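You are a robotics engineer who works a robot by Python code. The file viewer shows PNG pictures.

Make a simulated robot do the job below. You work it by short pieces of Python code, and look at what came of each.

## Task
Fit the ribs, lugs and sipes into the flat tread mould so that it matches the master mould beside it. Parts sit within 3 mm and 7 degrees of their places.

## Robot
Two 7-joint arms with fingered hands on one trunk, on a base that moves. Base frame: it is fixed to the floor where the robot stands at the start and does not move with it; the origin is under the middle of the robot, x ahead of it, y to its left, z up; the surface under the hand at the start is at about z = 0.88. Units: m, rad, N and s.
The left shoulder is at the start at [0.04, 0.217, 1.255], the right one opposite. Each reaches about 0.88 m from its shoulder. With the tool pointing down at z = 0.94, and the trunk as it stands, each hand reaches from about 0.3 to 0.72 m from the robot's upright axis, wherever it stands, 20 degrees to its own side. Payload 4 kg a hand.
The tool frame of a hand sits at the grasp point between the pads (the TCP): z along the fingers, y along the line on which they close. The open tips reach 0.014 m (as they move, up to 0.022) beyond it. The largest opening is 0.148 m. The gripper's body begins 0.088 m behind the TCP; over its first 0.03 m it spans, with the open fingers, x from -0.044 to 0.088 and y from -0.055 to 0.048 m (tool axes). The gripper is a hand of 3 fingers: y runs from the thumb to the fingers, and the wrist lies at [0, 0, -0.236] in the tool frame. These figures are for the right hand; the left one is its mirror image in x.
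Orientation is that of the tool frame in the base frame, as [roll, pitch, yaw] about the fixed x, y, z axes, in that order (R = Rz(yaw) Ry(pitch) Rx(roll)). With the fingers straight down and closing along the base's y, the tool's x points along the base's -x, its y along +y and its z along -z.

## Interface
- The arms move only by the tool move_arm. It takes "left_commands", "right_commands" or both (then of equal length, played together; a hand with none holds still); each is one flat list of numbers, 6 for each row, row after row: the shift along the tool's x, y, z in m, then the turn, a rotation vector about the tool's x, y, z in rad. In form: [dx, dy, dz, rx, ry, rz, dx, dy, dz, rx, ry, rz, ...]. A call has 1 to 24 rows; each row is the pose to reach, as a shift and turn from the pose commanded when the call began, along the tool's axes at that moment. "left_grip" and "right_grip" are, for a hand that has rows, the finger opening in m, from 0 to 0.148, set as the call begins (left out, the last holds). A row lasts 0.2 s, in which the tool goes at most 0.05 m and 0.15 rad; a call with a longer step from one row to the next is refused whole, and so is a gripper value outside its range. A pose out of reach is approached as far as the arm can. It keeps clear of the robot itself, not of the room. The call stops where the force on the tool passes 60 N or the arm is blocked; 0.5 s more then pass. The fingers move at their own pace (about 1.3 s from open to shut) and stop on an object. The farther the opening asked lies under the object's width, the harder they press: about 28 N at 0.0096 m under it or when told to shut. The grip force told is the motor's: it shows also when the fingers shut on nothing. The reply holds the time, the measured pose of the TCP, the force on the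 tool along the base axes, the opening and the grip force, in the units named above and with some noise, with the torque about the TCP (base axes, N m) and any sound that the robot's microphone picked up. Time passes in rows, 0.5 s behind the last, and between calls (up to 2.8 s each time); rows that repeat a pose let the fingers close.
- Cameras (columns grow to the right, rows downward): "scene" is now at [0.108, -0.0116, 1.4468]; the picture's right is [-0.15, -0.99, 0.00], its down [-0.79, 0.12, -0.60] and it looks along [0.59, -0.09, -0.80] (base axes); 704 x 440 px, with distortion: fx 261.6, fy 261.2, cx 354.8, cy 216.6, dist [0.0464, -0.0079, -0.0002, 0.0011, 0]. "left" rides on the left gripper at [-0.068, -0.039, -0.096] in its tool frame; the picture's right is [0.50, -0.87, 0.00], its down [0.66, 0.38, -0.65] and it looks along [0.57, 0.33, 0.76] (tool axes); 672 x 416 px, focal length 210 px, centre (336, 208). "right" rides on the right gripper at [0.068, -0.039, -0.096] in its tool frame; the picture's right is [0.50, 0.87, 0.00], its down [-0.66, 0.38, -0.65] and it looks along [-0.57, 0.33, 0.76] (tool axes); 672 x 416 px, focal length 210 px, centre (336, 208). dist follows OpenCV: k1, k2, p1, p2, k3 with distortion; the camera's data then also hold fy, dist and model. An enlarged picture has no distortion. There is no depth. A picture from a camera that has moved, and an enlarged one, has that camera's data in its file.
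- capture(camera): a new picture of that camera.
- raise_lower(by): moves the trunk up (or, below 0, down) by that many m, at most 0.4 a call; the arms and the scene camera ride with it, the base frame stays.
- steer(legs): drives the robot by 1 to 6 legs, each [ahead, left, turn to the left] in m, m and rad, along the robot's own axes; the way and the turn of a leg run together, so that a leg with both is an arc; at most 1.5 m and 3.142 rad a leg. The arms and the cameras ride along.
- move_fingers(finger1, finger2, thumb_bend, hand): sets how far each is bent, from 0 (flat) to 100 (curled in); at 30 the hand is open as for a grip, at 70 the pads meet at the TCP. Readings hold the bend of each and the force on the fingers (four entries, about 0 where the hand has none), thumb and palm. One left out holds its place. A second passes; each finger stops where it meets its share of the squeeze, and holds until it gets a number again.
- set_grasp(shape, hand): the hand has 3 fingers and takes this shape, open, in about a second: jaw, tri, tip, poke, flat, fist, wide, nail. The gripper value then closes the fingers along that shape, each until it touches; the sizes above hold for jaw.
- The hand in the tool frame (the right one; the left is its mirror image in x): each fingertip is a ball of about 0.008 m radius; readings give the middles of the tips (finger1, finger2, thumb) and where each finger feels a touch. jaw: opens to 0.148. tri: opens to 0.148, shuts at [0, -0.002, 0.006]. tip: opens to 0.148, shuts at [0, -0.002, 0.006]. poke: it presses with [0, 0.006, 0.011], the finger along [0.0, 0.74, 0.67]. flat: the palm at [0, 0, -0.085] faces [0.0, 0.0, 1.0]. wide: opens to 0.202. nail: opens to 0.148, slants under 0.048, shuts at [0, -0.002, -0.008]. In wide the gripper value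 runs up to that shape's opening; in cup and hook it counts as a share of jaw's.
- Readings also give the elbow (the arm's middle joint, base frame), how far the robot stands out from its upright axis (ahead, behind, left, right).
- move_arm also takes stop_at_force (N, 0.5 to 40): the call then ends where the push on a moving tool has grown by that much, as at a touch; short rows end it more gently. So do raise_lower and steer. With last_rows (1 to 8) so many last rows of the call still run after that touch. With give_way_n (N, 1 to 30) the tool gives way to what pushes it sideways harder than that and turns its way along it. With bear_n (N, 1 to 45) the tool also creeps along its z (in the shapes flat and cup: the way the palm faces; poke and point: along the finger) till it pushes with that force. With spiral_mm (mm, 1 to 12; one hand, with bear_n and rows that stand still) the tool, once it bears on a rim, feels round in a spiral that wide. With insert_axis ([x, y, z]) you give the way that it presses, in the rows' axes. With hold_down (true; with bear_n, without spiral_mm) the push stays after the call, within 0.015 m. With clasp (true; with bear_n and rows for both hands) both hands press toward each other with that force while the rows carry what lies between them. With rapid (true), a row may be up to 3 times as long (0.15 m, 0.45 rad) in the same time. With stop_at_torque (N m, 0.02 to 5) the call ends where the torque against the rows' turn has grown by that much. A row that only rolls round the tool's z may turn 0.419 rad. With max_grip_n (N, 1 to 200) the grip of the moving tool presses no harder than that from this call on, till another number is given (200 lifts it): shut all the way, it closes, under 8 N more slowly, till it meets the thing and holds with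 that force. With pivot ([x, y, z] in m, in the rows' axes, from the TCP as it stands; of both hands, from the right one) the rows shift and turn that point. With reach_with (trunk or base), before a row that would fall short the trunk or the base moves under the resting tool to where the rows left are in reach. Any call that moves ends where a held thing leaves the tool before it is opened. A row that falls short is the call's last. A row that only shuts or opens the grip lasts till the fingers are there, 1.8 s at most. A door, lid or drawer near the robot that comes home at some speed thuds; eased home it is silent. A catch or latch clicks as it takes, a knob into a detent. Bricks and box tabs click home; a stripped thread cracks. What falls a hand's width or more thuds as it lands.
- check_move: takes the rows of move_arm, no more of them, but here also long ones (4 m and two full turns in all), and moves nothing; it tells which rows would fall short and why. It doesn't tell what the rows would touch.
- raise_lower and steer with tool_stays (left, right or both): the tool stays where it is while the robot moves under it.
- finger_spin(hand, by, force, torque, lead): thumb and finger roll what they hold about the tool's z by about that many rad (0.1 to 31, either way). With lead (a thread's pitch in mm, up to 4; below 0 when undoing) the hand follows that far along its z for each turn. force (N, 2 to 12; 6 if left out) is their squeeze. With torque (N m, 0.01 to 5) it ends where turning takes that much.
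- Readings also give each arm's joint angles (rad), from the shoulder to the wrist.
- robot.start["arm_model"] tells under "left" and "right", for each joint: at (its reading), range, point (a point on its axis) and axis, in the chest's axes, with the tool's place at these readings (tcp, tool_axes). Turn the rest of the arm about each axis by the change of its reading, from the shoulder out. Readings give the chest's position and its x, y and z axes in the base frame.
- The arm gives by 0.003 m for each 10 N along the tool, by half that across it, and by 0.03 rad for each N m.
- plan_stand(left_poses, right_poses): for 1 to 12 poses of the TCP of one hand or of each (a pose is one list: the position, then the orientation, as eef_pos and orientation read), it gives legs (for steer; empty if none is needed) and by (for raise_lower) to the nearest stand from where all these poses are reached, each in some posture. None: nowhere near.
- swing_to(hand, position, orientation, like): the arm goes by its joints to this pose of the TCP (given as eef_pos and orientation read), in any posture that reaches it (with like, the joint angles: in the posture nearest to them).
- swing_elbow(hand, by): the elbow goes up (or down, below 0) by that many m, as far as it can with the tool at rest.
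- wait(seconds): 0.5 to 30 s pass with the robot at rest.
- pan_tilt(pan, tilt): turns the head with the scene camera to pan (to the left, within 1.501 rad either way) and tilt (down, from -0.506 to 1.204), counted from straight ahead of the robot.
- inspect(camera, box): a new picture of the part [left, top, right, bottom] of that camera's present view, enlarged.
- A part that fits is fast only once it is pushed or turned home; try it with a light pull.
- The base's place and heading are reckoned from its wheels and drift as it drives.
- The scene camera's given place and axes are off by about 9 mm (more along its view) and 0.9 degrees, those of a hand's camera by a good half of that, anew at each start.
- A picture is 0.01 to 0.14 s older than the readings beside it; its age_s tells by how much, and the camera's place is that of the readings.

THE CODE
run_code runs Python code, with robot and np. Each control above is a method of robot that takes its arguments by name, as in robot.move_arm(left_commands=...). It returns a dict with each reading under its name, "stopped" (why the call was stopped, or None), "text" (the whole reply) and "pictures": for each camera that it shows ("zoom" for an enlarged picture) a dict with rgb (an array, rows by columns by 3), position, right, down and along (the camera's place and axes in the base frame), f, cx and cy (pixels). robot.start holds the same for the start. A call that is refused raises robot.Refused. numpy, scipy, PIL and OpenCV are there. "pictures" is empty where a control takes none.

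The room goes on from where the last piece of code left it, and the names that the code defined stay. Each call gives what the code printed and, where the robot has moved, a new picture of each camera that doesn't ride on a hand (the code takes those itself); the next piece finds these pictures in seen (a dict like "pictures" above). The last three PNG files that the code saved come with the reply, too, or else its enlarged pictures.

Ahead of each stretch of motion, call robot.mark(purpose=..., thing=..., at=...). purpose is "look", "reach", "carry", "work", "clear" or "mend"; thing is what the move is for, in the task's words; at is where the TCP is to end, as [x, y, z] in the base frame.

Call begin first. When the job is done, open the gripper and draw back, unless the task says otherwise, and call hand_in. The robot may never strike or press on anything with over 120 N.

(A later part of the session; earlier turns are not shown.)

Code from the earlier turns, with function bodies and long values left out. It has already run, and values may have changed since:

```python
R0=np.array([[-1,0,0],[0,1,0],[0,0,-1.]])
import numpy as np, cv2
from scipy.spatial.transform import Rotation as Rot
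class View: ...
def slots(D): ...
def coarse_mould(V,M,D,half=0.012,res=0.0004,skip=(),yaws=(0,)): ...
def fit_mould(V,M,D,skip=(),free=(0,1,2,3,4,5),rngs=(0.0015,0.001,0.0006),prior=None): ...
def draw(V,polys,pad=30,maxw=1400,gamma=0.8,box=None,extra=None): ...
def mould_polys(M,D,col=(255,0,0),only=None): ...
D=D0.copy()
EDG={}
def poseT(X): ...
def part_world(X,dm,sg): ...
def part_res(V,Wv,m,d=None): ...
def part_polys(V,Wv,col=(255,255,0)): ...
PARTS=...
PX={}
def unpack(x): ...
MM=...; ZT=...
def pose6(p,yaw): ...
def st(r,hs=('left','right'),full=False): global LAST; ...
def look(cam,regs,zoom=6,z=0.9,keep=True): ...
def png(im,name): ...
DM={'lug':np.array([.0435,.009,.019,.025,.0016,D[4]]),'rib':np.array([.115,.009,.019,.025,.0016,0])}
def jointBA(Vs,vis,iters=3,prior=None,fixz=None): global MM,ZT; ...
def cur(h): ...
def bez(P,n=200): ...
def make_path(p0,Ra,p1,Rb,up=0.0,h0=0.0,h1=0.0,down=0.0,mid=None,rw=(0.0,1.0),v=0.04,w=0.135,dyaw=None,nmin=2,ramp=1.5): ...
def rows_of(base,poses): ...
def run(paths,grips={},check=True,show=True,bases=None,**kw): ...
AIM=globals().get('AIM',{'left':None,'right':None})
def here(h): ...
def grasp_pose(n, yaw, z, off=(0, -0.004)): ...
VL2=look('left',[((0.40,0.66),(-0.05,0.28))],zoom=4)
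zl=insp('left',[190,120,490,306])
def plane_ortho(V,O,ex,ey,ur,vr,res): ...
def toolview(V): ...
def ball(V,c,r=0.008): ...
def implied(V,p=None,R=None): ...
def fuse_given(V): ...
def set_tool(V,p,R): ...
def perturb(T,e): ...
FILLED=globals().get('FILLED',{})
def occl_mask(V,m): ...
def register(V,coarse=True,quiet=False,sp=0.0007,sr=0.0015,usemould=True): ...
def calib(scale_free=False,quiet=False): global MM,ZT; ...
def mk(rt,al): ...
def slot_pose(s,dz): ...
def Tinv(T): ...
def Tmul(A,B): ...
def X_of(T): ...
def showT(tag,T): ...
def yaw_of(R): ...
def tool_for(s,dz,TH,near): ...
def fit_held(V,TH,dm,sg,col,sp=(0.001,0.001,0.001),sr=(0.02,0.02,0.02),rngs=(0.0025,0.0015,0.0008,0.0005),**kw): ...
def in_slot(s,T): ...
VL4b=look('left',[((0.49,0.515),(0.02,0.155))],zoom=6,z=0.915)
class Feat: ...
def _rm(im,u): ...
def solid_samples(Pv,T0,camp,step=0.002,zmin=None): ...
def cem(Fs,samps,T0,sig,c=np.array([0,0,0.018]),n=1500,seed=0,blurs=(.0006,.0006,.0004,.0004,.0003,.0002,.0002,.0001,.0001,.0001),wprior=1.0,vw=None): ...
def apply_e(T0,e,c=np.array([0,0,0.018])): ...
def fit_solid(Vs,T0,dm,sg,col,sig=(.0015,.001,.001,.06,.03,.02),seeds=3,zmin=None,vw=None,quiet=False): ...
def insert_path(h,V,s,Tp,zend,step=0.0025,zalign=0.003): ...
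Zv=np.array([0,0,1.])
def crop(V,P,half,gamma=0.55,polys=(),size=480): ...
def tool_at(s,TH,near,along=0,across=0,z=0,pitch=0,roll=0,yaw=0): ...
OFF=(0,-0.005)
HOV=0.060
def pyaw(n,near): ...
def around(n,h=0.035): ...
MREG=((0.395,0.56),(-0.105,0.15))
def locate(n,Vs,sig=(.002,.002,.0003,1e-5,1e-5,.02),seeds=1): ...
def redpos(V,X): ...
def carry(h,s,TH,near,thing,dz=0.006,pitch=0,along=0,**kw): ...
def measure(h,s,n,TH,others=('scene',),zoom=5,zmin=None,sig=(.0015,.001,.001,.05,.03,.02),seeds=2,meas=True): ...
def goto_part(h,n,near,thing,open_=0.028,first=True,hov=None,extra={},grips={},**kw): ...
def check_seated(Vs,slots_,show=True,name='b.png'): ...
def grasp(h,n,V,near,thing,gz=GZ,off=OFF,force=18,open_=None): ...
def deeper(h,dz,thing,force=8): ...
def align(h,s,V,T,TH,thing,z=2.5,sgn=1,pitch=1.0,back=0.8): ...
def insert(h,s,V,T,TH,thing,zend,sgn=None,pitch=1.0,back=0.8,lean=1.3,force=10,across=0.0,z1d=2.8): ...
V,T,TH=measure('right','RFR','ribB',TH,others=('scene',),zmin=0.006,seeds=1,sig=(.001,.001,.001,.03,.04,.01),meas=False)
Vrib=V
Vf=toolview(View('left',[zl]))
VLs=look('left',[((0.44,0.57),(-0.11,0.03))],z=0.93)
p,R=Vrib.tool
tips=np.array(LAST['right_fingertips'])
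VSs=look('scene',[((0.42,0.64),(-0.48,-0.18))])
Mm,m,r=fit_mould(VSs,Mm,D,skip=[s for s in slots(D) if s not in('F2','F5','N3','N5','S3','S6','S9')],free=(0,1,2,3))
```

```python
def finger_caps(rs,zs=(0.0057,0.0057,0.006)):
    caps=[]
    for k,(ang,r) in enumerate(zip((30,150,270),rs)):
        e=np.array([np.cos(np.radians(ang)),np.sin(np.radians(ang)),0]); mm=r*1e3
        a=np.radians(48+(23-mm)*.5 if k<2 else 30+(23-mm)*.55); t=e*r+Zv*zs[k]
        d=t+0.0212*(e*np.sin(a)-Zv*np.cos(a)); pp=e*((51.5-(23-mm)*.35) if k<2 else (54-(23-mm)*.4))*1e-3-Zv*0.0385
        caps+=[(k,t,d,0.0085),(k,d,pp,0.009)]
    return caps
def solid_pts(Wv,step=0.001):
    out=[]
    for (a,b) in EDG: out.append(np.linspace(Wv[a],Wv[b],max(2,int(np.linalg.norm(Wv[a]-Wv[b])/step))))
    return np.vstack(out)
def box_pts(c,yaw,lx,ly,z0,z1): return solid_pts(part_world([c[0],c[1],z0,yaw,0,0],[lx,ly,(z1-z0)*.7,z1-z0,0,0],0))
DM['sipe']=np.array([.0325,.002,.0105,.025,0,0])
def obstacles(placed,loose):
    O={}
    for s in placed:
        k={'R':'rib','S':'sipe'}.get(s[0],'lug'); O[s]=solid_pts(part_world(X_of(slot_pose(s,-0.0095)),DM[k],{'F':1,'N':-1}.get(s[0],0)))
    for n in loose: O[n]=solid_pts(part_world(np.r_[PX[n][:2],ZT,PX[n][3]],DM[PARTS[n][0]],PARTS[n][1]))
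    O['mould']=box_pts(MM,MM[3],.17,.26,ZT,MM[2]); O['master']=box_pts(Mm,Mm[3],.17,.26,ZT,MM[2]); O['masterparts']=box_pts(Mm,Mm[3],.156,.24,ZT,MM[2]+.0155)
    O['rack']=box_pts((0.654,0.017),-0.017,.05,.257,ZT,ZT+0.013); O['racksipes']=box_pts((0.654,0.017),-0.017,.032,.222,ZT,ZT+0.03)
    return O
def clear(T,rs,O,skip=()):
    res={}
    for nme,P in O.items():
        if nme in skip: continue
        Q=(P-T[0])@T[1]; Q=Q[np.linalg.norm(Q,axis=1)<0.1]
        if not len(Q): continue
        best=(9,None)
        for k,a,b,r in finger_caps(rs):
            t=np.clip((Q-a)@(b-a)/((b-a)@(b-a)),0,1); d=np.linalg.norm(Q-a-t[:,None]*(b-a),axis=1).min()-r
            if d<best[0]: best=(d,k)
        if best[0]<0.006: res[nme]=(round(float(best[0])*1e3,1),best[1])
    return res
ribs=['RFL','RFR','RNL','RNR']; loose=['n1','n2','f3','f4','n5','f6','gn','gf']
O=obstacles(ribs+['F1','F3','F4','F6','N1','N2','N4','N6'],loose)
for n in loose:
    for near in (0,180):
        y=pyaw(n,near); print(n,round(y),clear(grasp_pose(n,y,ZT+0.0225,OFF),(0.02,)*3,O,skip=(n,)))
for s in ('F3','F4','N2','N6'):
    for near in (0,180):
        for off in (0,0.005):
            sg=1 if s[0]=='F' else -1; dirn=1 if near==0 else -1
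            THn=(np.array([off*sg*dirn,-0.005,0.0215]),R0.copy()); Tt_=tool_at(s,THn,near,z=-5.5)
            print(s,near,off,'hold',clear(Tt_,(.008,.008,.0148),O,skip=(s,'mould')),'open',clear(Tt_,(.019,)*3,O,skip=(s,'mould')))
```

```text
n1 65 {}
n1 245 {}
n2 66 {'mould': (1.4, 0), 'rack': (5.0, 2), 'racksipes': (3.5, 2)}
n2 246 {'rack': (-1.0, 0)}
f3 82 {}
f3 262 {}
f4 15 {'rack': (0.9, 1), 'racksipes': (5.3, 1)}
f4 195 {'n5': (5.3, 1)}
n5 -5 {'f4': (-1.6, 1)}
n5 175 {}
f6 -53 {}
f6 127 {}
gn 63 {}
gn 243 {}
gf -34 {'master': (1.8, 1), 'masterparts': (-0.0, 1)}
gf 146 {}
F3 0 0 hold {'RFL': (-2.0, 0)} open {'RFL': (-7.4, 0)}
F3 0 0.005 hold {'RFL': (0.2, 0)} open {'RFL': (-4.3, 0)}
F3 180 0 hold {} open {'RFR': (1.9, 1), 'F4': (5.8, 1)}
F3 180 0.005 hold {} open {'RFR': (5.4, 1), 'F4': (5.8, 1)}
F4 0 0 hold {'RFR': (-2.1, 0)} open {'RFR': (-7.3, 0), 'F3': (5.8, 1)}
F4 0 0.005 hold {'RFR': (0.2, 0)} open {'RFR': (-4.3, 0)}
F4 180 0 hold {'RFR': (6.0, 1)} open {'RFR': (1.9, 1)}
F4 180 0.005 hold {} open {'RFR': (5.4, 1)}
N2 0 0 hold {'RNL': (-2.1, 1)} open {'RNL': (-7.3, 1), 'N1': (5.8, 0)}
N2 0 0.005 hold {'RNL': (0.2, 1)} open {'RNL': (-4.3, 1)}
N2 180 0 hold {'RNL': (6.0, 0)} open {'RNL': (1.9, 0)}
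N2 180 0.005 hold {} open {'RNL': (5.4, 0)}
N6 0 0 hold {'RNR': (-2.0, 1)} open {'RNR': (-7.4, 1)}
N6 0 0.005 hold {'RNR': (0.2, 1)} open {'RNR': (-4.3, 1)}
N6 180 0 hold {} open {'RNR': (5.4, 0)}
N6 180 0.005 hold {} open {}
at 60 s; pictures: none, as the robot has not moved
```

```python
def goto_part(h,n,near,thing,open_=0.028,first=True,hov=None,extra={},grips={},off=OFF,**kw):
    y=pyaw(n,near); p,R=grasp_pose(n,y,ZT+(hov or HOV),off); a=dict(up=0.018,h0=0.04,h1=0.03,down=0.012,rw=(0.08,0.92)); a.update(kw)
    y0=yaw_of(here(h)[1]); y0+=360*round((YAW[h]-y0)/360)
    path=([here(h)] if first else [])+make_path(*here(h),p,R,dyaw=np.radians(y-y0),**a); print('rows',len(path),'turn',round(y-y0)); YAW[h]=y
    robot.mark(purpose='reach',thing=thing,at=list(p)); return run({h:path,**extra},{h:open_,**grips})
YAW={'left':65,'right':88}
# far-row lug held at yaw 18.5: its outer end lies toward the tool's -x, so the middle lies at +x
OFF6=(0.006,-0.005)
goto_part('right','f6',-53,'blue lug',open_=0.026,off=OFF6)
V=look('right',[around('f6')],zoom=4); register(V,usemould=False)
VS=look('scene',[MREG]); register(VS); check_seated([VS],['RFR'])
W=locate('f6',[V]); png(draw(V,part_polys(V,W),pad=100,gamma=0.7,maxw=900),'a.png')
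```

```text
rows 25 turn -141
t 69.4 stopped: None
right [ 675.4 -225.6  938.6] rpy [  0.09   0.23 -52.8 ] F [0.1, 0.5, 0.7] T [0.0, 0.0, -0.01] w 0.0268 g 0.1
  tips [[0.0182, 0.0114, 0.0061], [-0.018, 0.0102, 0.0056], [0.0002, -0.0212, 0.0064]] bend [63.0, 63.0, 62.0] ff [0.0, 0.1, 0.0, 0.1, 0.0, 0.0] q [1.41, 0.508, -1.477, 1.152, -2.286, 1.843, 2.548]
  | right joints allow a turn about the tool's z of: [0.698, -5.585]
reg right n 0 med 0.000 corr [0. 0. 0. 0. 0. 0.] tool [ 675.13 -225.3   939.6 ] [  0.1    0.23 -52.79]
reg scene n 537 med 0.183 corr [-0.1 -0.1  0.1 -0.   0.1  0.1] tool [ 168.02  -12.33 1438.42] 
against slot RFR along/across/up mm [-0.33  1.79 -8.  ] roll/pitch/yaw [ 1.83  0.18 -0.17]
  try 130.9 [-1.55 -0.96 -0.26] [ 0.   -0.   -0.32]
f6 [ 667.45 -223.53  879.66] -53.03 ZT 879.95
at 69 s; pictures: scene, b.png, a.png
```

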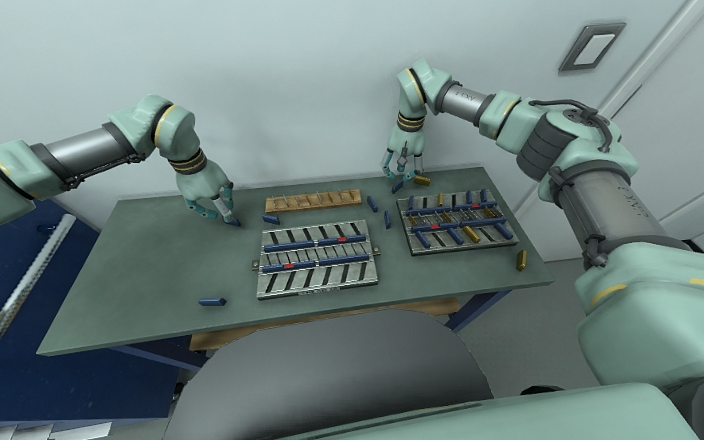

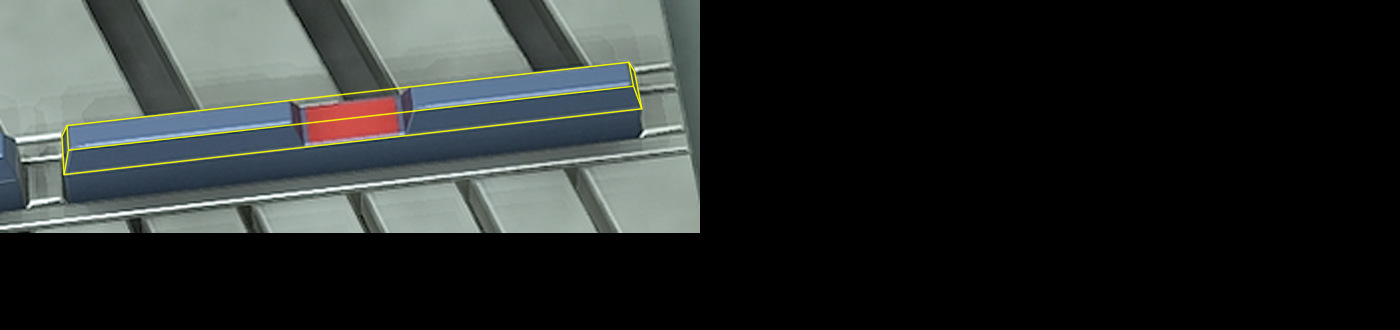

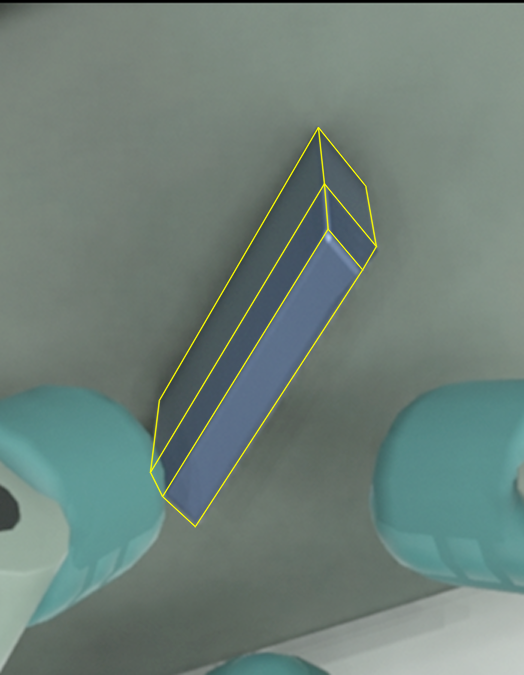

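```python
def carry(h,s,TH,near,thing,dz=0.005,pitch=0,along=0,**kw):
    Tg=tool_at(s,TH,near,z=dz*1e3,pitch=pitch,along=along); a=dict(up=0.025,h0=0.04,h1=0.03,down=0.018,rw=(0.06,0.94)); a.update(kw)
    y0=yaw_of(here(h)[1]); y0+=360*round((YAW[h]-y0)/360); y=yaw_of(Tg[1]); y+=360*round((near-y)/360); YAW[h]=y
    path=make_path(*here(h),*Tg,dyaw=np.radians(y-y0),**a); print('rows',len(path),'turn',round(y-y0))
    robot.mark(purpose='carry',thing=thing,at=list(Tg[0])); return run({h:path})
def grasp(h,n,V,near,thing,gz=0.0235,off=OFF,force=18,open_=None):
    p,R=V.tool; p=p.copy(); p[2]=0.5*(p[2]+V.given[0][2]); AIM[h]=(p,R)
    pg,Rg=grasp_pose(n,pyaw(n,near),ZT+gz,off)
    robot.mark(purpose='reach',thing=thing,at=list(pg))
    run({h:make_path(*here(h),pg,Rg,down=0.02,v=0.03)},{h:open_},show=False)
    r=run({h:[(pg,Rg)]},{h:0.0},max_grip_n=force); print('  touch',r.get(h+'_touch'))
    TH=Tmul(Tinv((pg,Rg)),poseT(np.r_[PX[n][:2],ZT,PX[n][3]]))
    return TH[0]+np.array([0,0.0003,-0.001]),Rot.from_rotvec([-np.radians(2.0),0,0]).as_matrix()@TH[1]
TH=grasp('right','f6',V,-53,'blue lug',gz=0.024,off=OFF6,force=16)
carry('right','F4',TH,18.5,'blue lug')
V,T,TH=measure('right','F4','f6',TH,others=('scene','left'),sig=(.0015,.001,.001,.05,.05,.03))
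```

```text
t 70.8 stopped: None
right [ 676.3 -225.3  904.1] rpy [-3.000e-02  2.900e-01 -5.286e+01] F [1.0, -0.8, -0.2] T [-0.01, 0.0, -0.01] w 0.0268 g 0.1
  | right joints allow a turn about the tool's z of: [0.698, -5.585]
t 72.0 stopped: None
right [ 676.4 -225.4  903.8] rpy [  0.09   0.23 -52.86] F [-0.3, -0.1, -0.6] T [-0.03, 0.0, 0.04] w 0.0132 g 16.0
  tips [[0.0067, 0.0059, 0.0024], [-0.0061, 0.006, 0.0027], [0.0003, -0.0143, 0.0051]] bend [71.0, 71.0, 66.0] ff [11.6, 12.3, 0.1, 0.0, 13.9, 0.0] q [1.346, 0.489, -1.468, 1.107, -2.297, 1.775, 2.555]
  | right joints allow a turn about the tool's z of: [0.698, -5.585]
  touch [[0.0031, 0.0015, 0.0048], [-0.0031, 0.0022, 0.0041], [-0.0002, -0.0092, 0.005]]
rows 15 turn 71
t 75.4 stopped: None
right [539.6   7.7 929.8] rpy [-2.27 -0.17 18.31] F [0.3, 0.1, -1.2] T [0.02, -0.02, 0.01] w 0.0121 g 15.4
  tips [[0.0067, 0.0059, 0.0024], [-0.0061, 0.006, 0.0027], [0.0003, -0.0143, 0.0051]] bend [71.0, 71.0, 66.0] ff [0.0, 0.1, 0.1, 0.0, 14.2, 0.0] q [1.452, 0.185, -1.658, 1.6, -2.285, 1.813, 2.112]
  | right joints allow a turn about the tool's z of: [1.222, -5.236]
reg right n 337 med 0.153 corr [ 0.4 -0.6  0.4 -0.3 -1.9 -0.6] tool [539.62   6.46 930.29] [-2.33 -0.3  18.31]
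reg scene n 522 med 0.170 corr [ 0.   0.1 -0.2 -0.1 -0.1  0.1] tool [ 168.12  -11.53 1438.13] 
reg left n 140 med 0.147 corr [-0.5  0.3  0.   0.   1.   0.2] tool [609.08 234.48 938.89] [6.000e-02 5.000e-02 6.482e+01]
  try 220.0 [-0.38  0.46 -0.6 ] [ 0.98 -0.86 -0.01]
  try 215.4 [-0.29  0.44 -0.83] [ 1.09 -0.77 -0.15]
against slot F4 along/across/up mm [ 0.49 -0.19  5.54] roll/pitch/yaw [ 0.38 -1.17 -0.29]
TH [ 6.16 -4.01 23.43] rot [ 2.7  -0.86 -0.16]
at 75 s; pictures: scene, a.png
```

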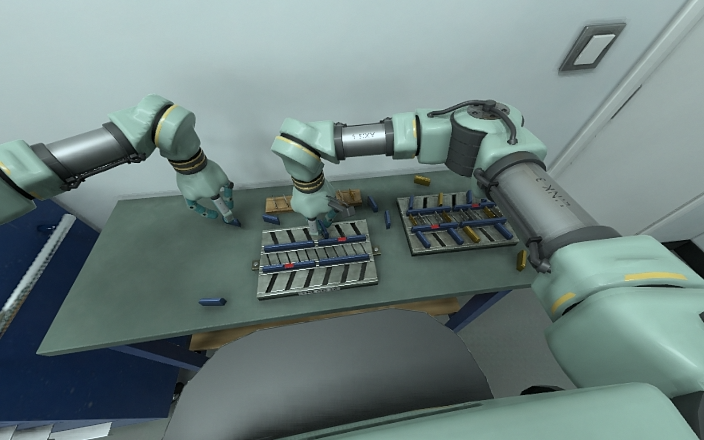

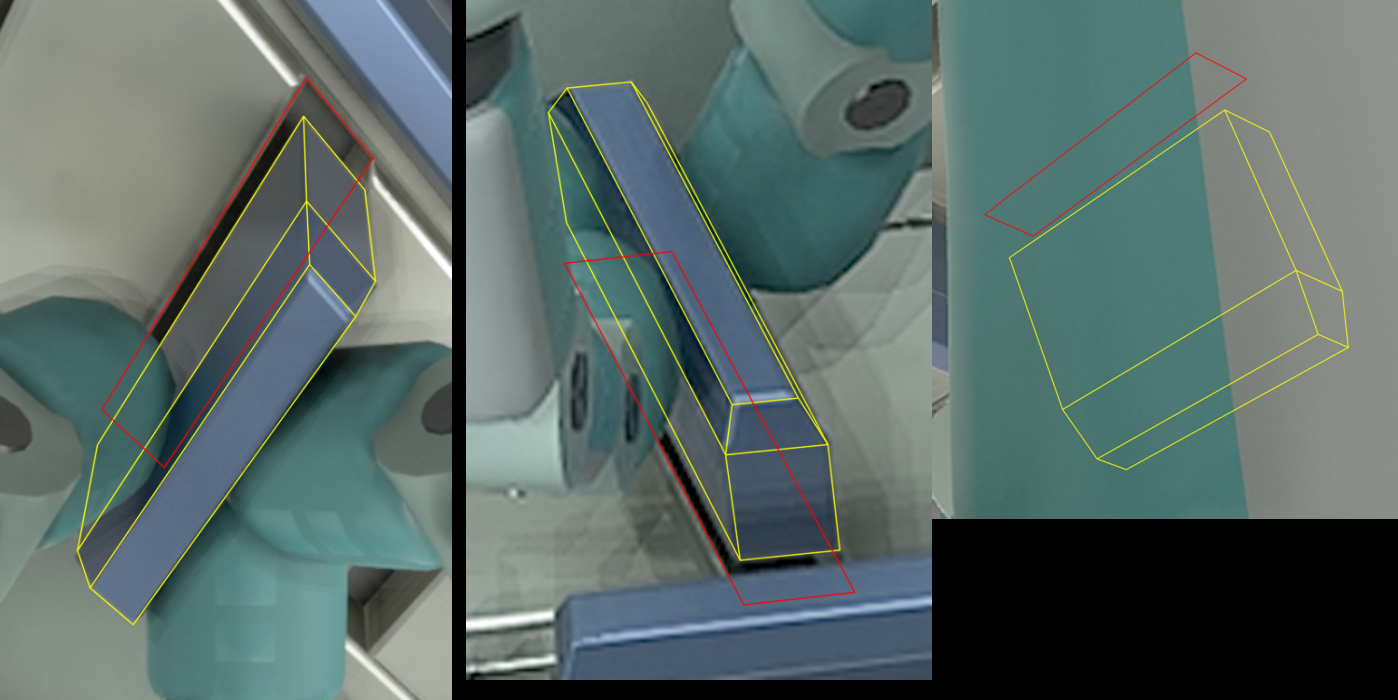

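```python
def insert_straight(h,s,V,T,TH,thing,zend,force=10,along=0,across=0,step=2.5,keep=0.0):
    q,rv=in_slot(s,T); q=q*1e3; near=yaw_of(V.tool[1]); AIM[h]=V.tool; seq=[]
    ztop=min(1.5,q[2]-1); n=max(1 if q[2]-ztop<2 else 2,int(np.ceil((q[2]-ztop)/2.5)))
    for k in range(1,n+1):
        u=k/n; ul=1-(1-u)**2; ur=1-ul*(1-keep)
        seq.append(dict(along=q[0]*(1-ul)+along*ul,across=q[1]*(1-ul)+across*ul,z=q[2]+(ztop-q[2])*u,pitch=rv[1]*ur,roll=rv[0]*ur,yaw=rv[2]*(1-ul)))
    for z in np.linspace(ztop,zend,int(np.ceil((ztop-zend)/step))+1)[1:]: seq.append(dict(along=along,across=across,z=z,pitch=rv[1]*keep,roll=rv[0]*keep))
    path=[tool_at(s,TH,near,**k) for k in seq]
    robot.mark(purpose='carry',thing=thing,at=list(path[-1][0])); r=run({h:path},stop_at_force=force); print('  touch',r.get(h+'_touch')); return r
insert_straight('right','F4',V,T,TH,'blue lug',-6.0,keep=0.5)
FILLED['F4']='f6'
V,T,TH=measure('right','F4','f6',TH,others=('scene',),zmin=0.006,seeds=1,sig=(.001,.001,.001,.03,.06,.015),meas=False)
print(clear(V.tool,(.009,.009,.0145),obstacles(ribs,[]),skip=('mould',)))
```

```text
against slot F4 along/across/up mm [ 0.49 -0.19  5.54] roll/pitch/yaw [ 0.38 -1.17 -0.29]
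t 76.9 stopped: None
right [539.7   7.2 917.4] rpy [-2.15  0.46 18.83] F [-1.3, -2.8, 0.1] T [-0.04, 0.0, -0.04] w 0.013 g 16.0
  tips [[0.0067, 0.0059, 0.0024], [-0.0048, 0.0051, 0.0035], [0.0003, -0.0143, 0.0051]] bend [71.0, 71.0, 66.0] ff [0.0, 0.0, 0.0, 0.0, 16.3, 0.1] q [1.429, 0.178, -1.665, 1.578, -2.288, 1.798, 2.098]
  | right joints allow a turn about the tool's z of: [1.222, -5.236]
  touch [None, None, [-0.0006, -0.0084, 0.0042]]
reg right n 313 med 0.147 corr [-0.1 -0.6 -0.4 -0.4 -0.4 -0.3] tool [539.28   7.17 917.7 ] [-2.17  0.42 18.81]
reg scene n 515 med 0.172 corr [-0.   0.  -0.1 -0.1 -0.  -0. ] tool [ 167.78  -11.26 1438.07] 
  try 138.5 [-0.08 -0.06  0.52] [ 0.3   0.76 -0.11]
against slot F4 along/across/up mm [-0.18  0.56 -6.44] roll/pitch/yaw [0.72 0.2  0.05]
TH [ 6.5  -4.07 22.89] rot [ 2.89 -0.22 -0.31]
{'RFR': (0.4, 0)}
at 77 s; pictures: scene, a.png
```

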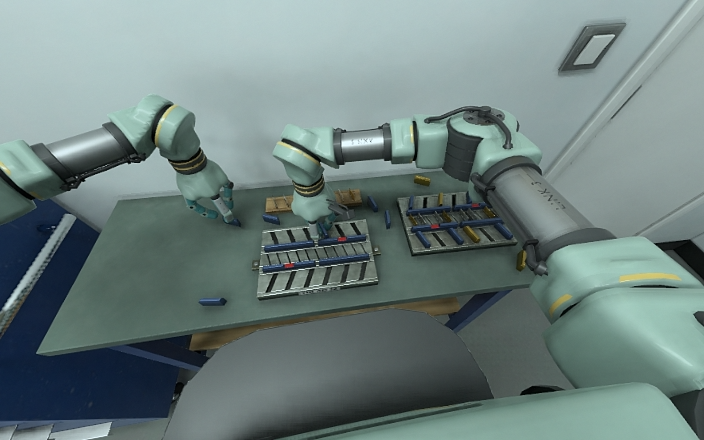

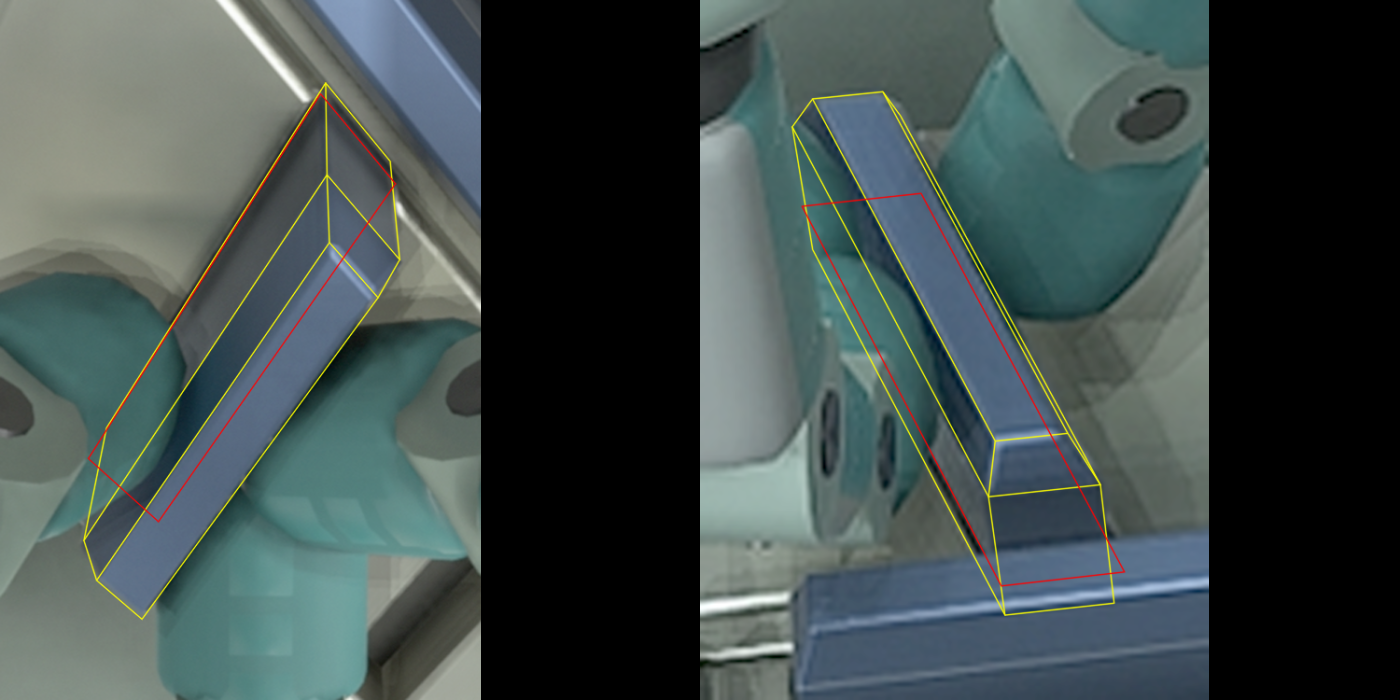

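```python
robot.mark(purpose='clear',thing='blue lug',at=list(V.tool[0]))
r=robot.move_fingers(finger1=68,finger2=66,thumb_bend=62,hand='right'); st(r,('right',),True); print(r.get('right_touch'))
V,T,_=measure('right','F4','f6',(TH[0]+[0,0,0.003],TH[1]),others=('scene',),zmin=0.009,seeds=1,sig=(.001,.001,.002,.03,.03,.015),meas=True)
```

```text
t 79.1 stopped: None
right [539.2   7.6 917.2] rpy [-2.15  0.46 18.88] F [0.1, 0.9, 1.0] T [0.03, 0.01, 0.0] w 0.0149 g 0.7
  tips [[0.0111, 0.0061, 0.0062], [-0.0125, 0.0069, 0.0061], [0.0004, -0.0221, 0.0047]] bend [68.0, 66.0, 61.0] ff [1.2, 0.1, 0.0, 0.0, 0.0, 0.0] q [1.431, 0.18, -1.665, 1.58, -2.288, 1.796, 2.098]
[[0.0104, 0.0016, 0.0084], None, None]
reg right n 312 med 0.139 corr [ 0.1 -0.5  0.4  0.1 -0.5 -0. ] tool [539.55   7.33 918.37] [-2.12  0.36 18.9 ]
reg scene n 518 med 0.162 corr [ 0.   0.1 -0.2 -0.1 -0.1 -0.1] tool [ 167.73  -10.6  1438.12] 
  try 165.4 [-0.63 -0.96  0.03] [ 1.12  0.48 -0.26]
against slot F4 along/across/up mm [-0.69 -0.12 -8.71] roll/pitch/yaw [ 1.86  0.74 -0.11]
TH [ 7.33 -4.71 25.85] rot [ 3.99  0.38 -0.54]
at 79 s; pictures: scene, a.png
```

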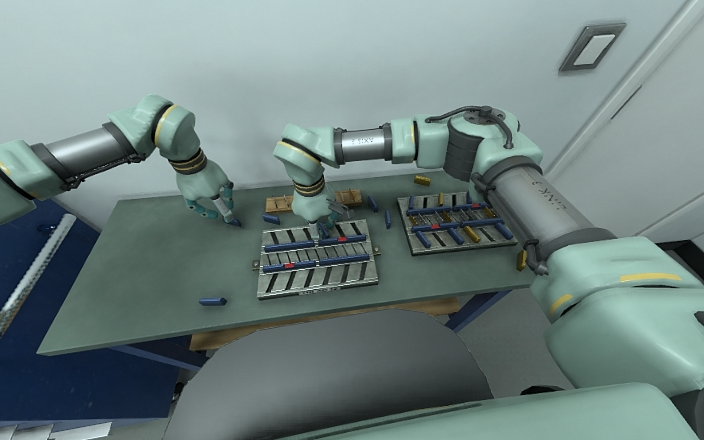

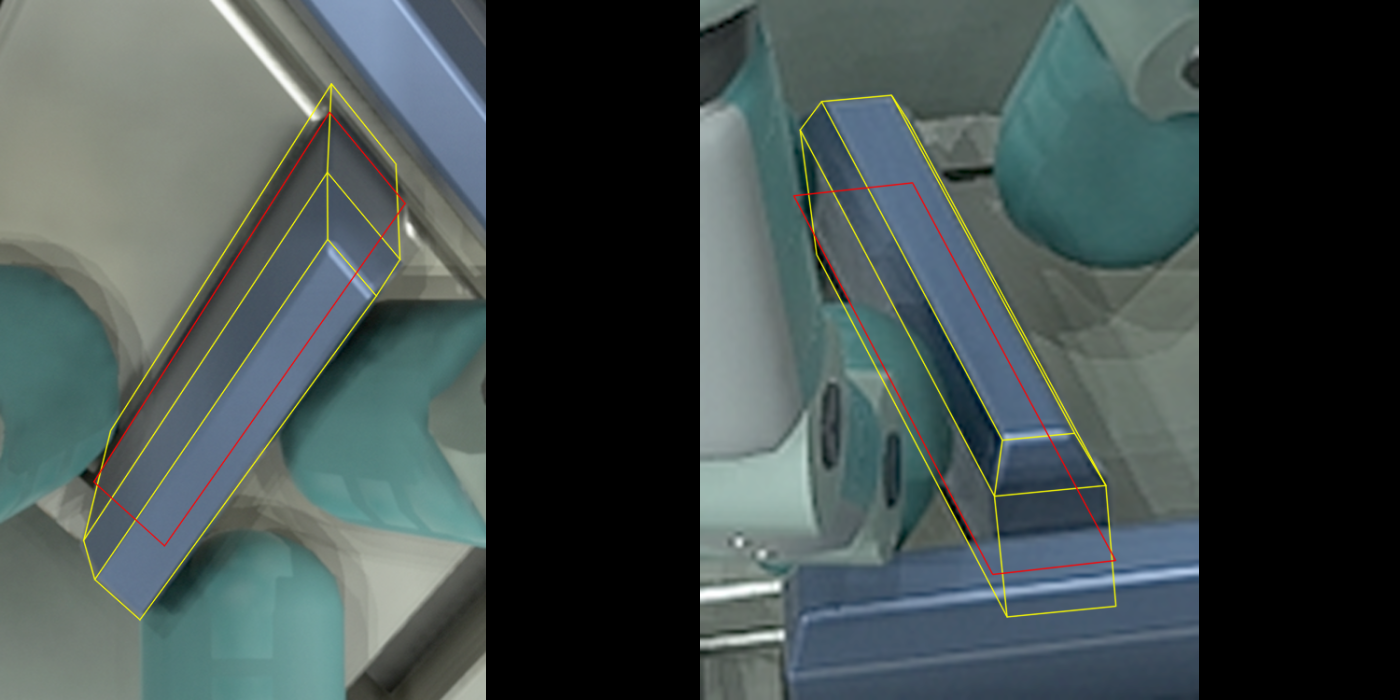

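```python
def goto_part(h,n,near,thing,open_=0.028,first=True,hov=None,extra={},grips={},off=OFF,pre=None,**kw):
    y=pyaw(n,near); p,R=grasp_pose(n,y,ZT+(hov or HOV),off); a=dict(up=0.018,h0=0.04,h1=0.03,down=0.012,rw=(0.08,0.92)); a.update(kw)
    y0=yaw_of(here(h)[1]); y0+=360*round((YAW[h]-y0)/360); head=[here(h)] if first else []; S=here(h)
    if pre is not None:
        head+=[(S[0]+S[1]@np.array(q),S[1]) for q in pre]; S=head[-1]
    path=head+make_path(*S,p,R,dyaw=np.radians(y-y0),**a); print('rows',len(path),'turn',round(y-y0)); YAW[h]=y
    robot.mark(purpose='reach',thing=thing,at=list(p)); return run({h:path,**extra},{h:open_,**grips})
AIM['right']=V.tool
goto_part('right','gn',63,'gold lug',open_=None,first=False,pre=[(0,0.0015,-0.002)],up=0.016)
V=look('right',[around('gn')],zoom=4); register(V,usemould=False)
VS=look('scene',[MREG]); register(VS); check_seated([VS],['F4'])
W=locate('gn',[V]); png(draw(V,part_polys(V,W,(255,0,0)),pad=100,gamma=0.7,maxw=900),'a.png')
```

```text
rows 13 turn 44
t 83.0 stopped: None
right [ 676.8 -299.3  940.1] rpy [ 0.15  0.17 62.54] F [0.6, 0.9, -0.4] T [0.01, 0.02, -0.02] w 0.0154 g 0.1
  tips [[0.0104, 0.0061, 0.0059], [-0.0135, 0.0078, 0.0063], [0.0004, -0.0235, 0.0058]] bend [68.0, 66.0, 62.0] ff [0.0, 0.1, 0.0, 0.0, 0.0, 0.0] q [1.555, 0.599, -1.796, 1.093, -1.962, 1.623, 0.482]
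  | right joints allow a turn about the tool's z of: [2.618, -3.491]
reg right n 0 med 0.000 corr [0. 0. 0. 0. 0. 0.] tool [ 677.04 -298.37  940.2 ] [ 0.19  0.2  62.52]
reg scene n 510 med 0.182 corr [-0.  -0.2  0.1 -0.   0.   0.2] tool [ 167.89  -12.66 1438.37] 
against slot F4 along/across/up mm [ 0.2  -0.1  -9.45] roll/pitch/yaw [-0.54 -0.69  0.25]
  try 148.1 [-0.08  1.12 -0.12] [-0.    0.   -0.19]
gn [ 679.44 -299.54  879.82] 62.41 ZT 879.95
at 83 s; pictures: scene, b.png, a.png
```

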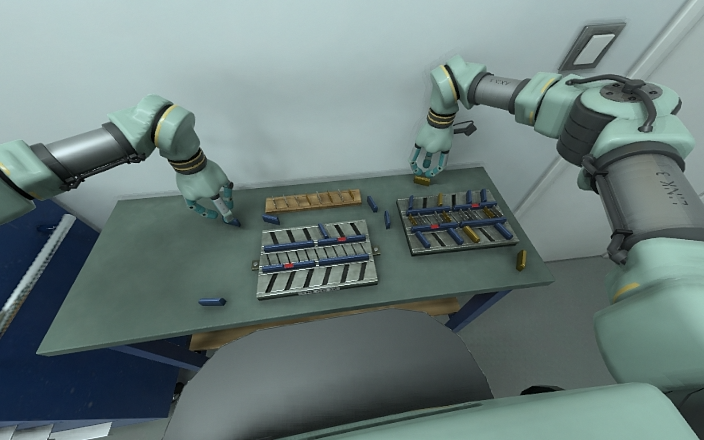

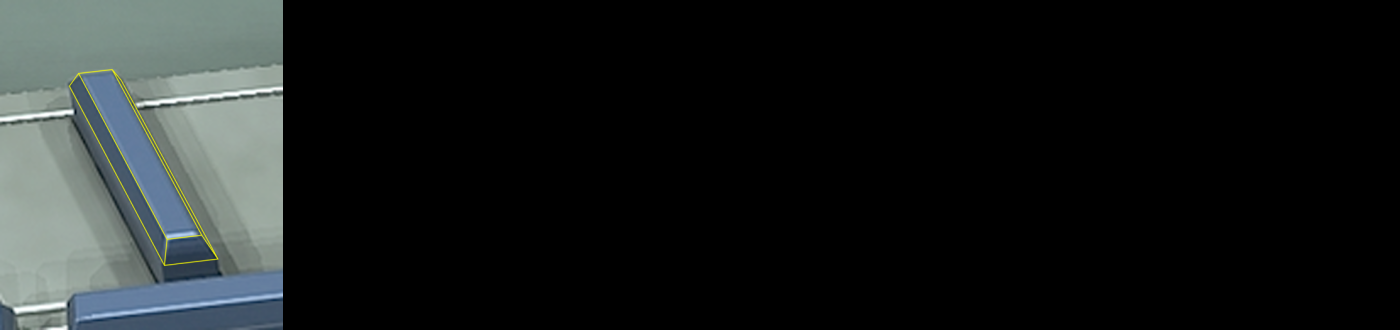

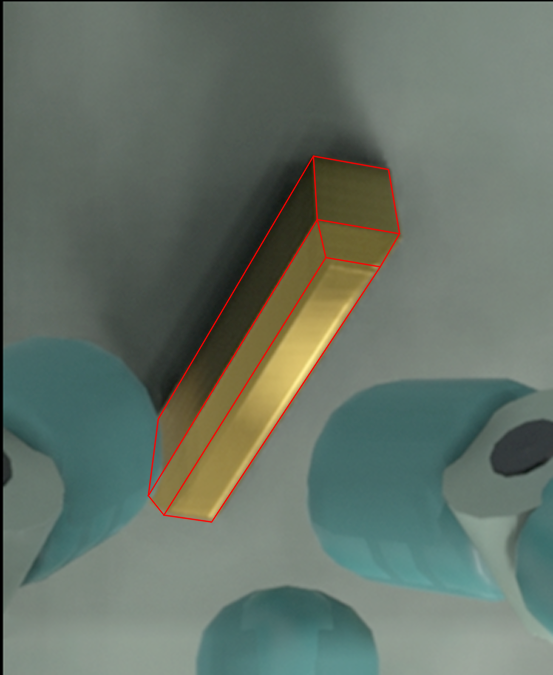

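```python
OFFN=(0.002,-0.005); OFFF=(-0.002,-0.005)
TH=grasp('right','gn',V,63,'gold lug',off=OFFN,force=16,open_=0.026)
carry('right','N4',TH,159.5,'gold lug',up=0.035)
V,T,TH=measure('right','N4','gn',TH,others=('scene','left'),sig=(.0015,.001,.001,.05,.05,.03))
```

```text
t 84.1 stopped: None
right [ 675.6 -295.2  902.9] rpy [-3.20e-01  6.00e-02  6.26e+01] F [-0.6, 0.8, 0.4] T [0.01, -0.03, 0.0] w 0.0263 g 0.0
  | right joints allow a turn about the tool's z of: [2.618, -3.491]
t 85.3 stopped: None
right [ 675.4 -295.3  902.9] rpy [-3.20e-01  6.00e-02  6.26e+01] F [0.3, -1.0, -0.9] T [0.0, -0.02, 0.01] w 0.0122 g 14.0
  tips [[0.0079, 0.0064, 0.0065], [-0.0117, 0.0073, 0.0051], [-0.0006, -0.0166, 0.0059]] bend [69.0, 67.0, 65.0] ff [1.3, 0.0, 0.0, 0.0, 1.3, 0.0] q [1.487, 0.59, -1.785, 1.087, -1.974, 1.55, 0.524]
  | right joints allow a turn about the tool's z of: [2.618, -3.491]
  touch [[0.0087, -0.0008, 0.0077], None, [-0.0003, -0.01, 0.0063]]
rows 19 turn 97
t 90.5 stopped: None
right [416.   -3.4 925.9] rpy [ -2.04   0.   159.66] F [0.2, 0.8, -0.2] T [0.01, -0.01, -0.02] w 0.0127 g 16.4
  tips [[0.0056, 0.0053, 0.0042], [-0.0064, 0.0051, 0.0023], [0.0, -0.0151, 0.0049]] bend [71.0, 71.0, 65.0] ff [0.0, 0.0, 0.0, 0.0, 13.6, 0.1] q [1.583, 0.241, -1.878, 2.105, -2.19, 1.518, 0.232]
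  | right joints allow a turn about the tool's z of: [3.316, -3.491]
reg right n 289 med 0.175 corr [ 0.4 -0.8  0.7 -1.1  0.  -0.2] tool [415.66  -4.19 926.93] [-1.9500e+00  4.0000e-02  1.5963e+02]
reg scene n 333 med 0.161 corr [-0.1  0.2 -0.1 -0.2 -0.2 -0.4] tool [ 167.31  -10.82 1438.22] 
reg left n 134 med 0.137 corr [-0.2  0.1  0.1 -0.3  1.4  0.8] tool [609.23 235.96 939.46] [7.000e-02 4.000e-02 6.489e+01]
  try 290.7 [ 0.4  -0.23  0.65] [ 1.04  0.4  -0.01]
  try 290.6 [ 0.4  -0.22  0.64] [1.06 0.42 0.  ]
against slot N4 along/across/up mm [-0.71 -2.07  3.78] roll/pitch/yaw [-1.15 -0.58  0.12]
TH [ 1.77 -4.61 21.85] rot [3.11 0.54 0.02]
at 91 s; pictures: scene, a.png
```

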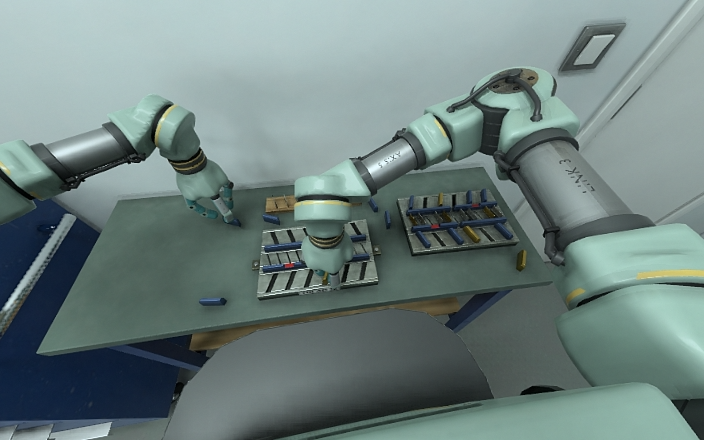

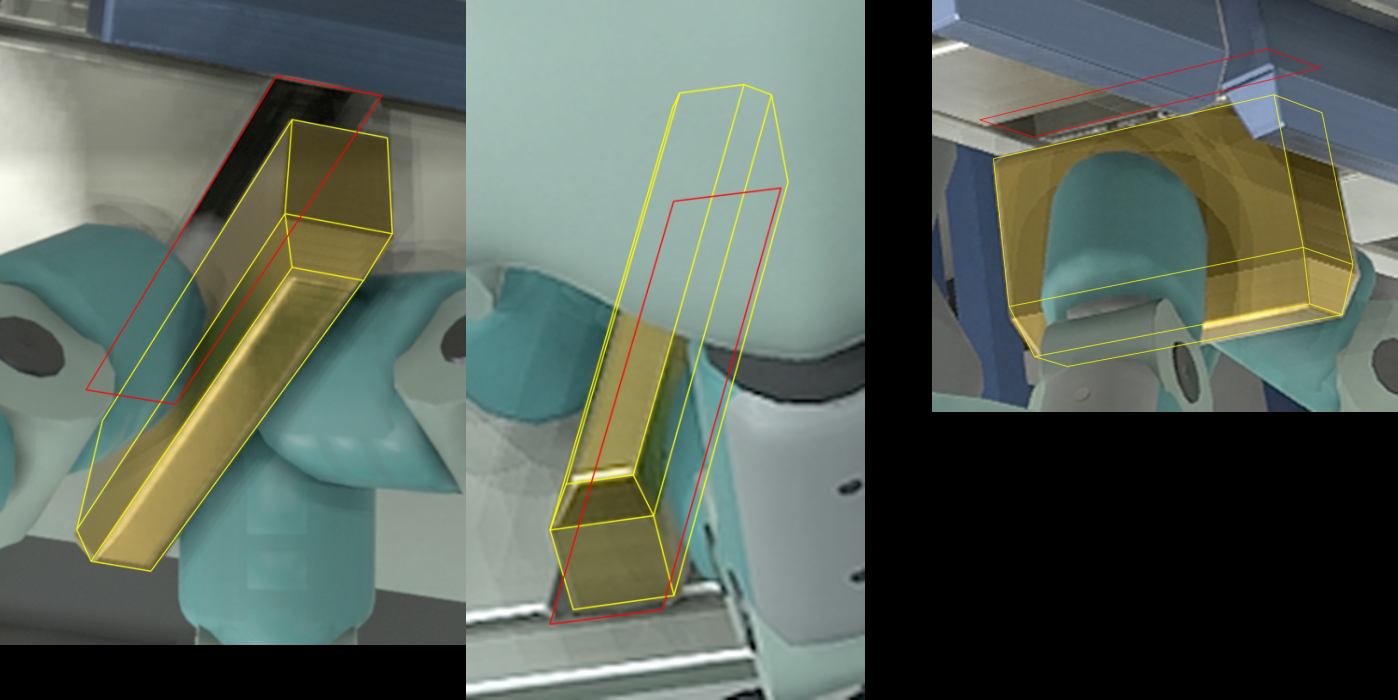

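```python
insert_straight('right','N4',V,T,TH,'gold lug',-7.5,keep=0.5)
FILLED['N4']='gn'
V,T,TH=measure('right','N4','gn',TH,others=('scene','left'),zmin=0.007,seeds=1,sig=(.001,.001,.001,.03,.06,.015),meas=False)
```

```text
against slot N4 along/across/up mm [-0.71 -2.07  3.78] roll/pitch/yaw [-1.15 -0.58  0.12]
t 92.1 stopped: None
right [418.3  -2.1 915.7] rpy [ -2.33   0.   159.6 ] F [0.0, -1.0, -0.1] T [0.03, -0.04, -0.02] w 0.0127 g 15.8
  tips [[0.0056, 0.0053, 0.0042], [-0.0064, 0.0051, 0.0023], [0.0, -0.0151, 0.0049]] bend [71.0, 71.0, 65.0] ff [0.0, 0.0, 0.0, 0.0, 14.8, 0.0] q [1.56, 0.239, -1.888, 2.091, -2.211, 1.503, 0.234]
  | right joints allow a turn about the tool's z of: [3.316, -3.491]
  touch [None, None, [-0.0004, -0.0101, 0.0062]]
reg right n 256 med 0.164 corr [-0.5 -0.4 -0.2 -0.9  0.   0.2] tool [417.36  -2.55 916.29] [-2.3200e+00 -9.0000e-02  1.5964e+02]
reg scene n 325 med 0.158 corr [-0.1  0.2 -0.1 -0.2 -0.2 -0.3] tool [ 167.44  -10.9  1438.21] 
reg left n 132 med 0.139 corr [-0.2 -0.   0.1 -0.1  1.3  0.7] tool [609.19 235.74 939.44] [8.000e-02 3.000e-02 6.489e+01]
  try 176.3 [ 0.07  0.08 -0.05] [ 0.92 -0.17  0.02]
against slot N4 along/across/up mm [ 0.02 -0.14 -6.93] roll/pitch/yaw [-1.42 -0.05 -0.1 ]
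TH [ 1.53 -4.26 21.94] rot [ 3.74  0.13 -0.22]
at 92 s; pictures: scene, a.png
```

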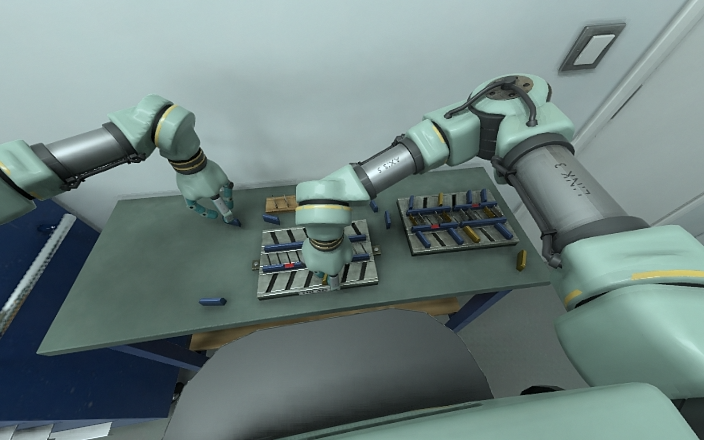

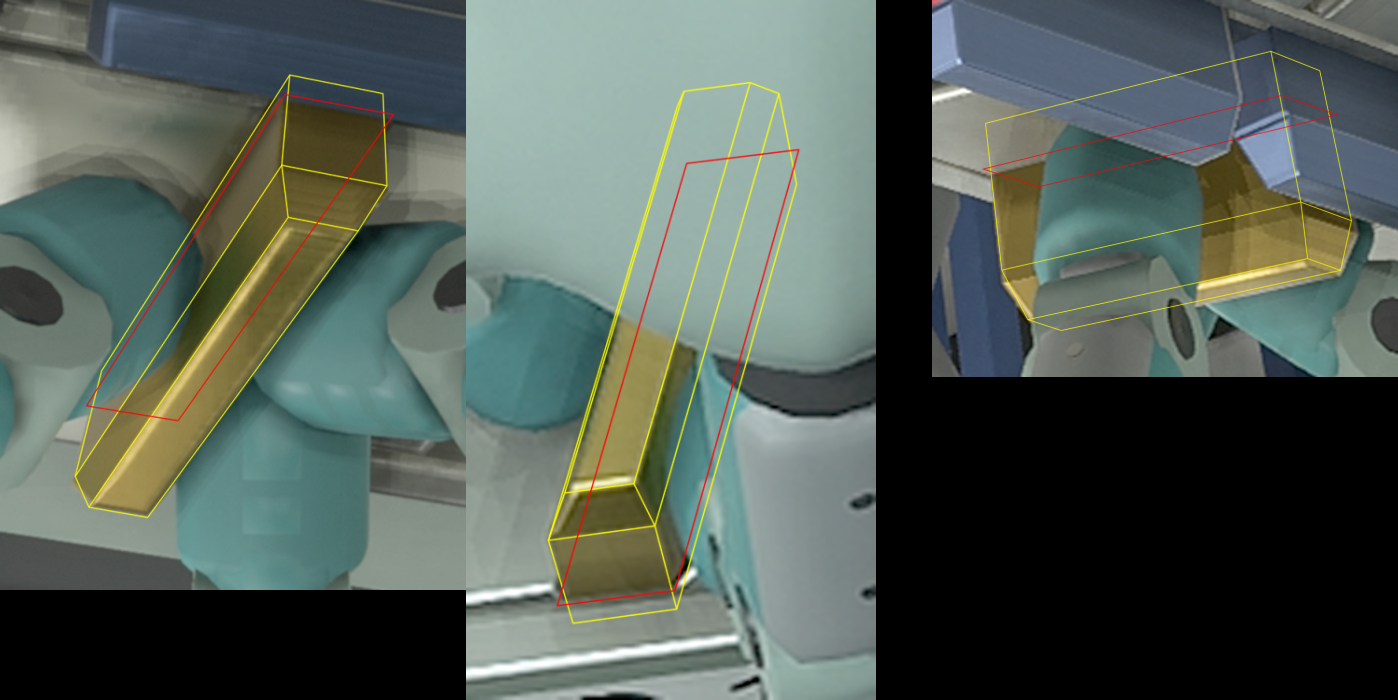

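```python
AIM['right']=V.tool
goto_part('right','n5',175,'blue lug',open_=0.023,off=OFFN,up=0.022,h0=0.03,h1=0.02)
V=look('right',[around('n5')],zoom=4); register(V,usemould=False)
VS=look('scene',[MREG]); register(VS); check_seated([VS],['N4'])
W=locate('n5',[V]); png(draw(V,part_polys(V,W),pad=100,gamma=0.7,maxw=700),'a.png')
```

```text
rows 11 turn 15
t 96.0 stopped: None
right [ 554.4 -172.3  940.4] rpy [3.0000e-02 0.0000e+00 1.7456e+02] F [-0.4, -0.6, -0.2] T [-0.01, -0.01, 0.02] w 0.0237 g 0.0
  tips [[0.0171, 0.0104, 0.0068], [-0.0179, 0.0096, 0.0062], [-0.0013, -0.0201, 0.0056]] bend [64.0, 63.0, 64.0] ff [0.1, 0.1, 0.0, 0.0, 0.0, 0.0] q [1.702, 0.595, -1.997, 1.782, -1.946, 1.424, -0.726]
  | right joints allow a turn about the tool's z of: [4.363, -2.269]
reg right n 0 med 0.000 corr [0. 0. 0. 0. 0. 0.] tool [ 553.99 -172.4   940.15] [ 1.0000e-02 -4.0000e-02  1.7458e+02]
reg scene n 489 med 0.195 corr [-0.  -0.2  0.   0.1  0.   0.2] tool [ 167.59  -12.29 1438.32] 
against slot N4 along/across/up mm [ 0.01  0.3  -9.51] roll/pitch/yaw [ 0.09  0.19 -0.02]
  try 121.9 [-0.94  0.35  0.15] [ 0.    0.   -0.39]
n5 [ 556.67 -167.21  880.14] -5.76 ZT 879.95
at 96 s; pictures: scene, b.png, a.png
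```

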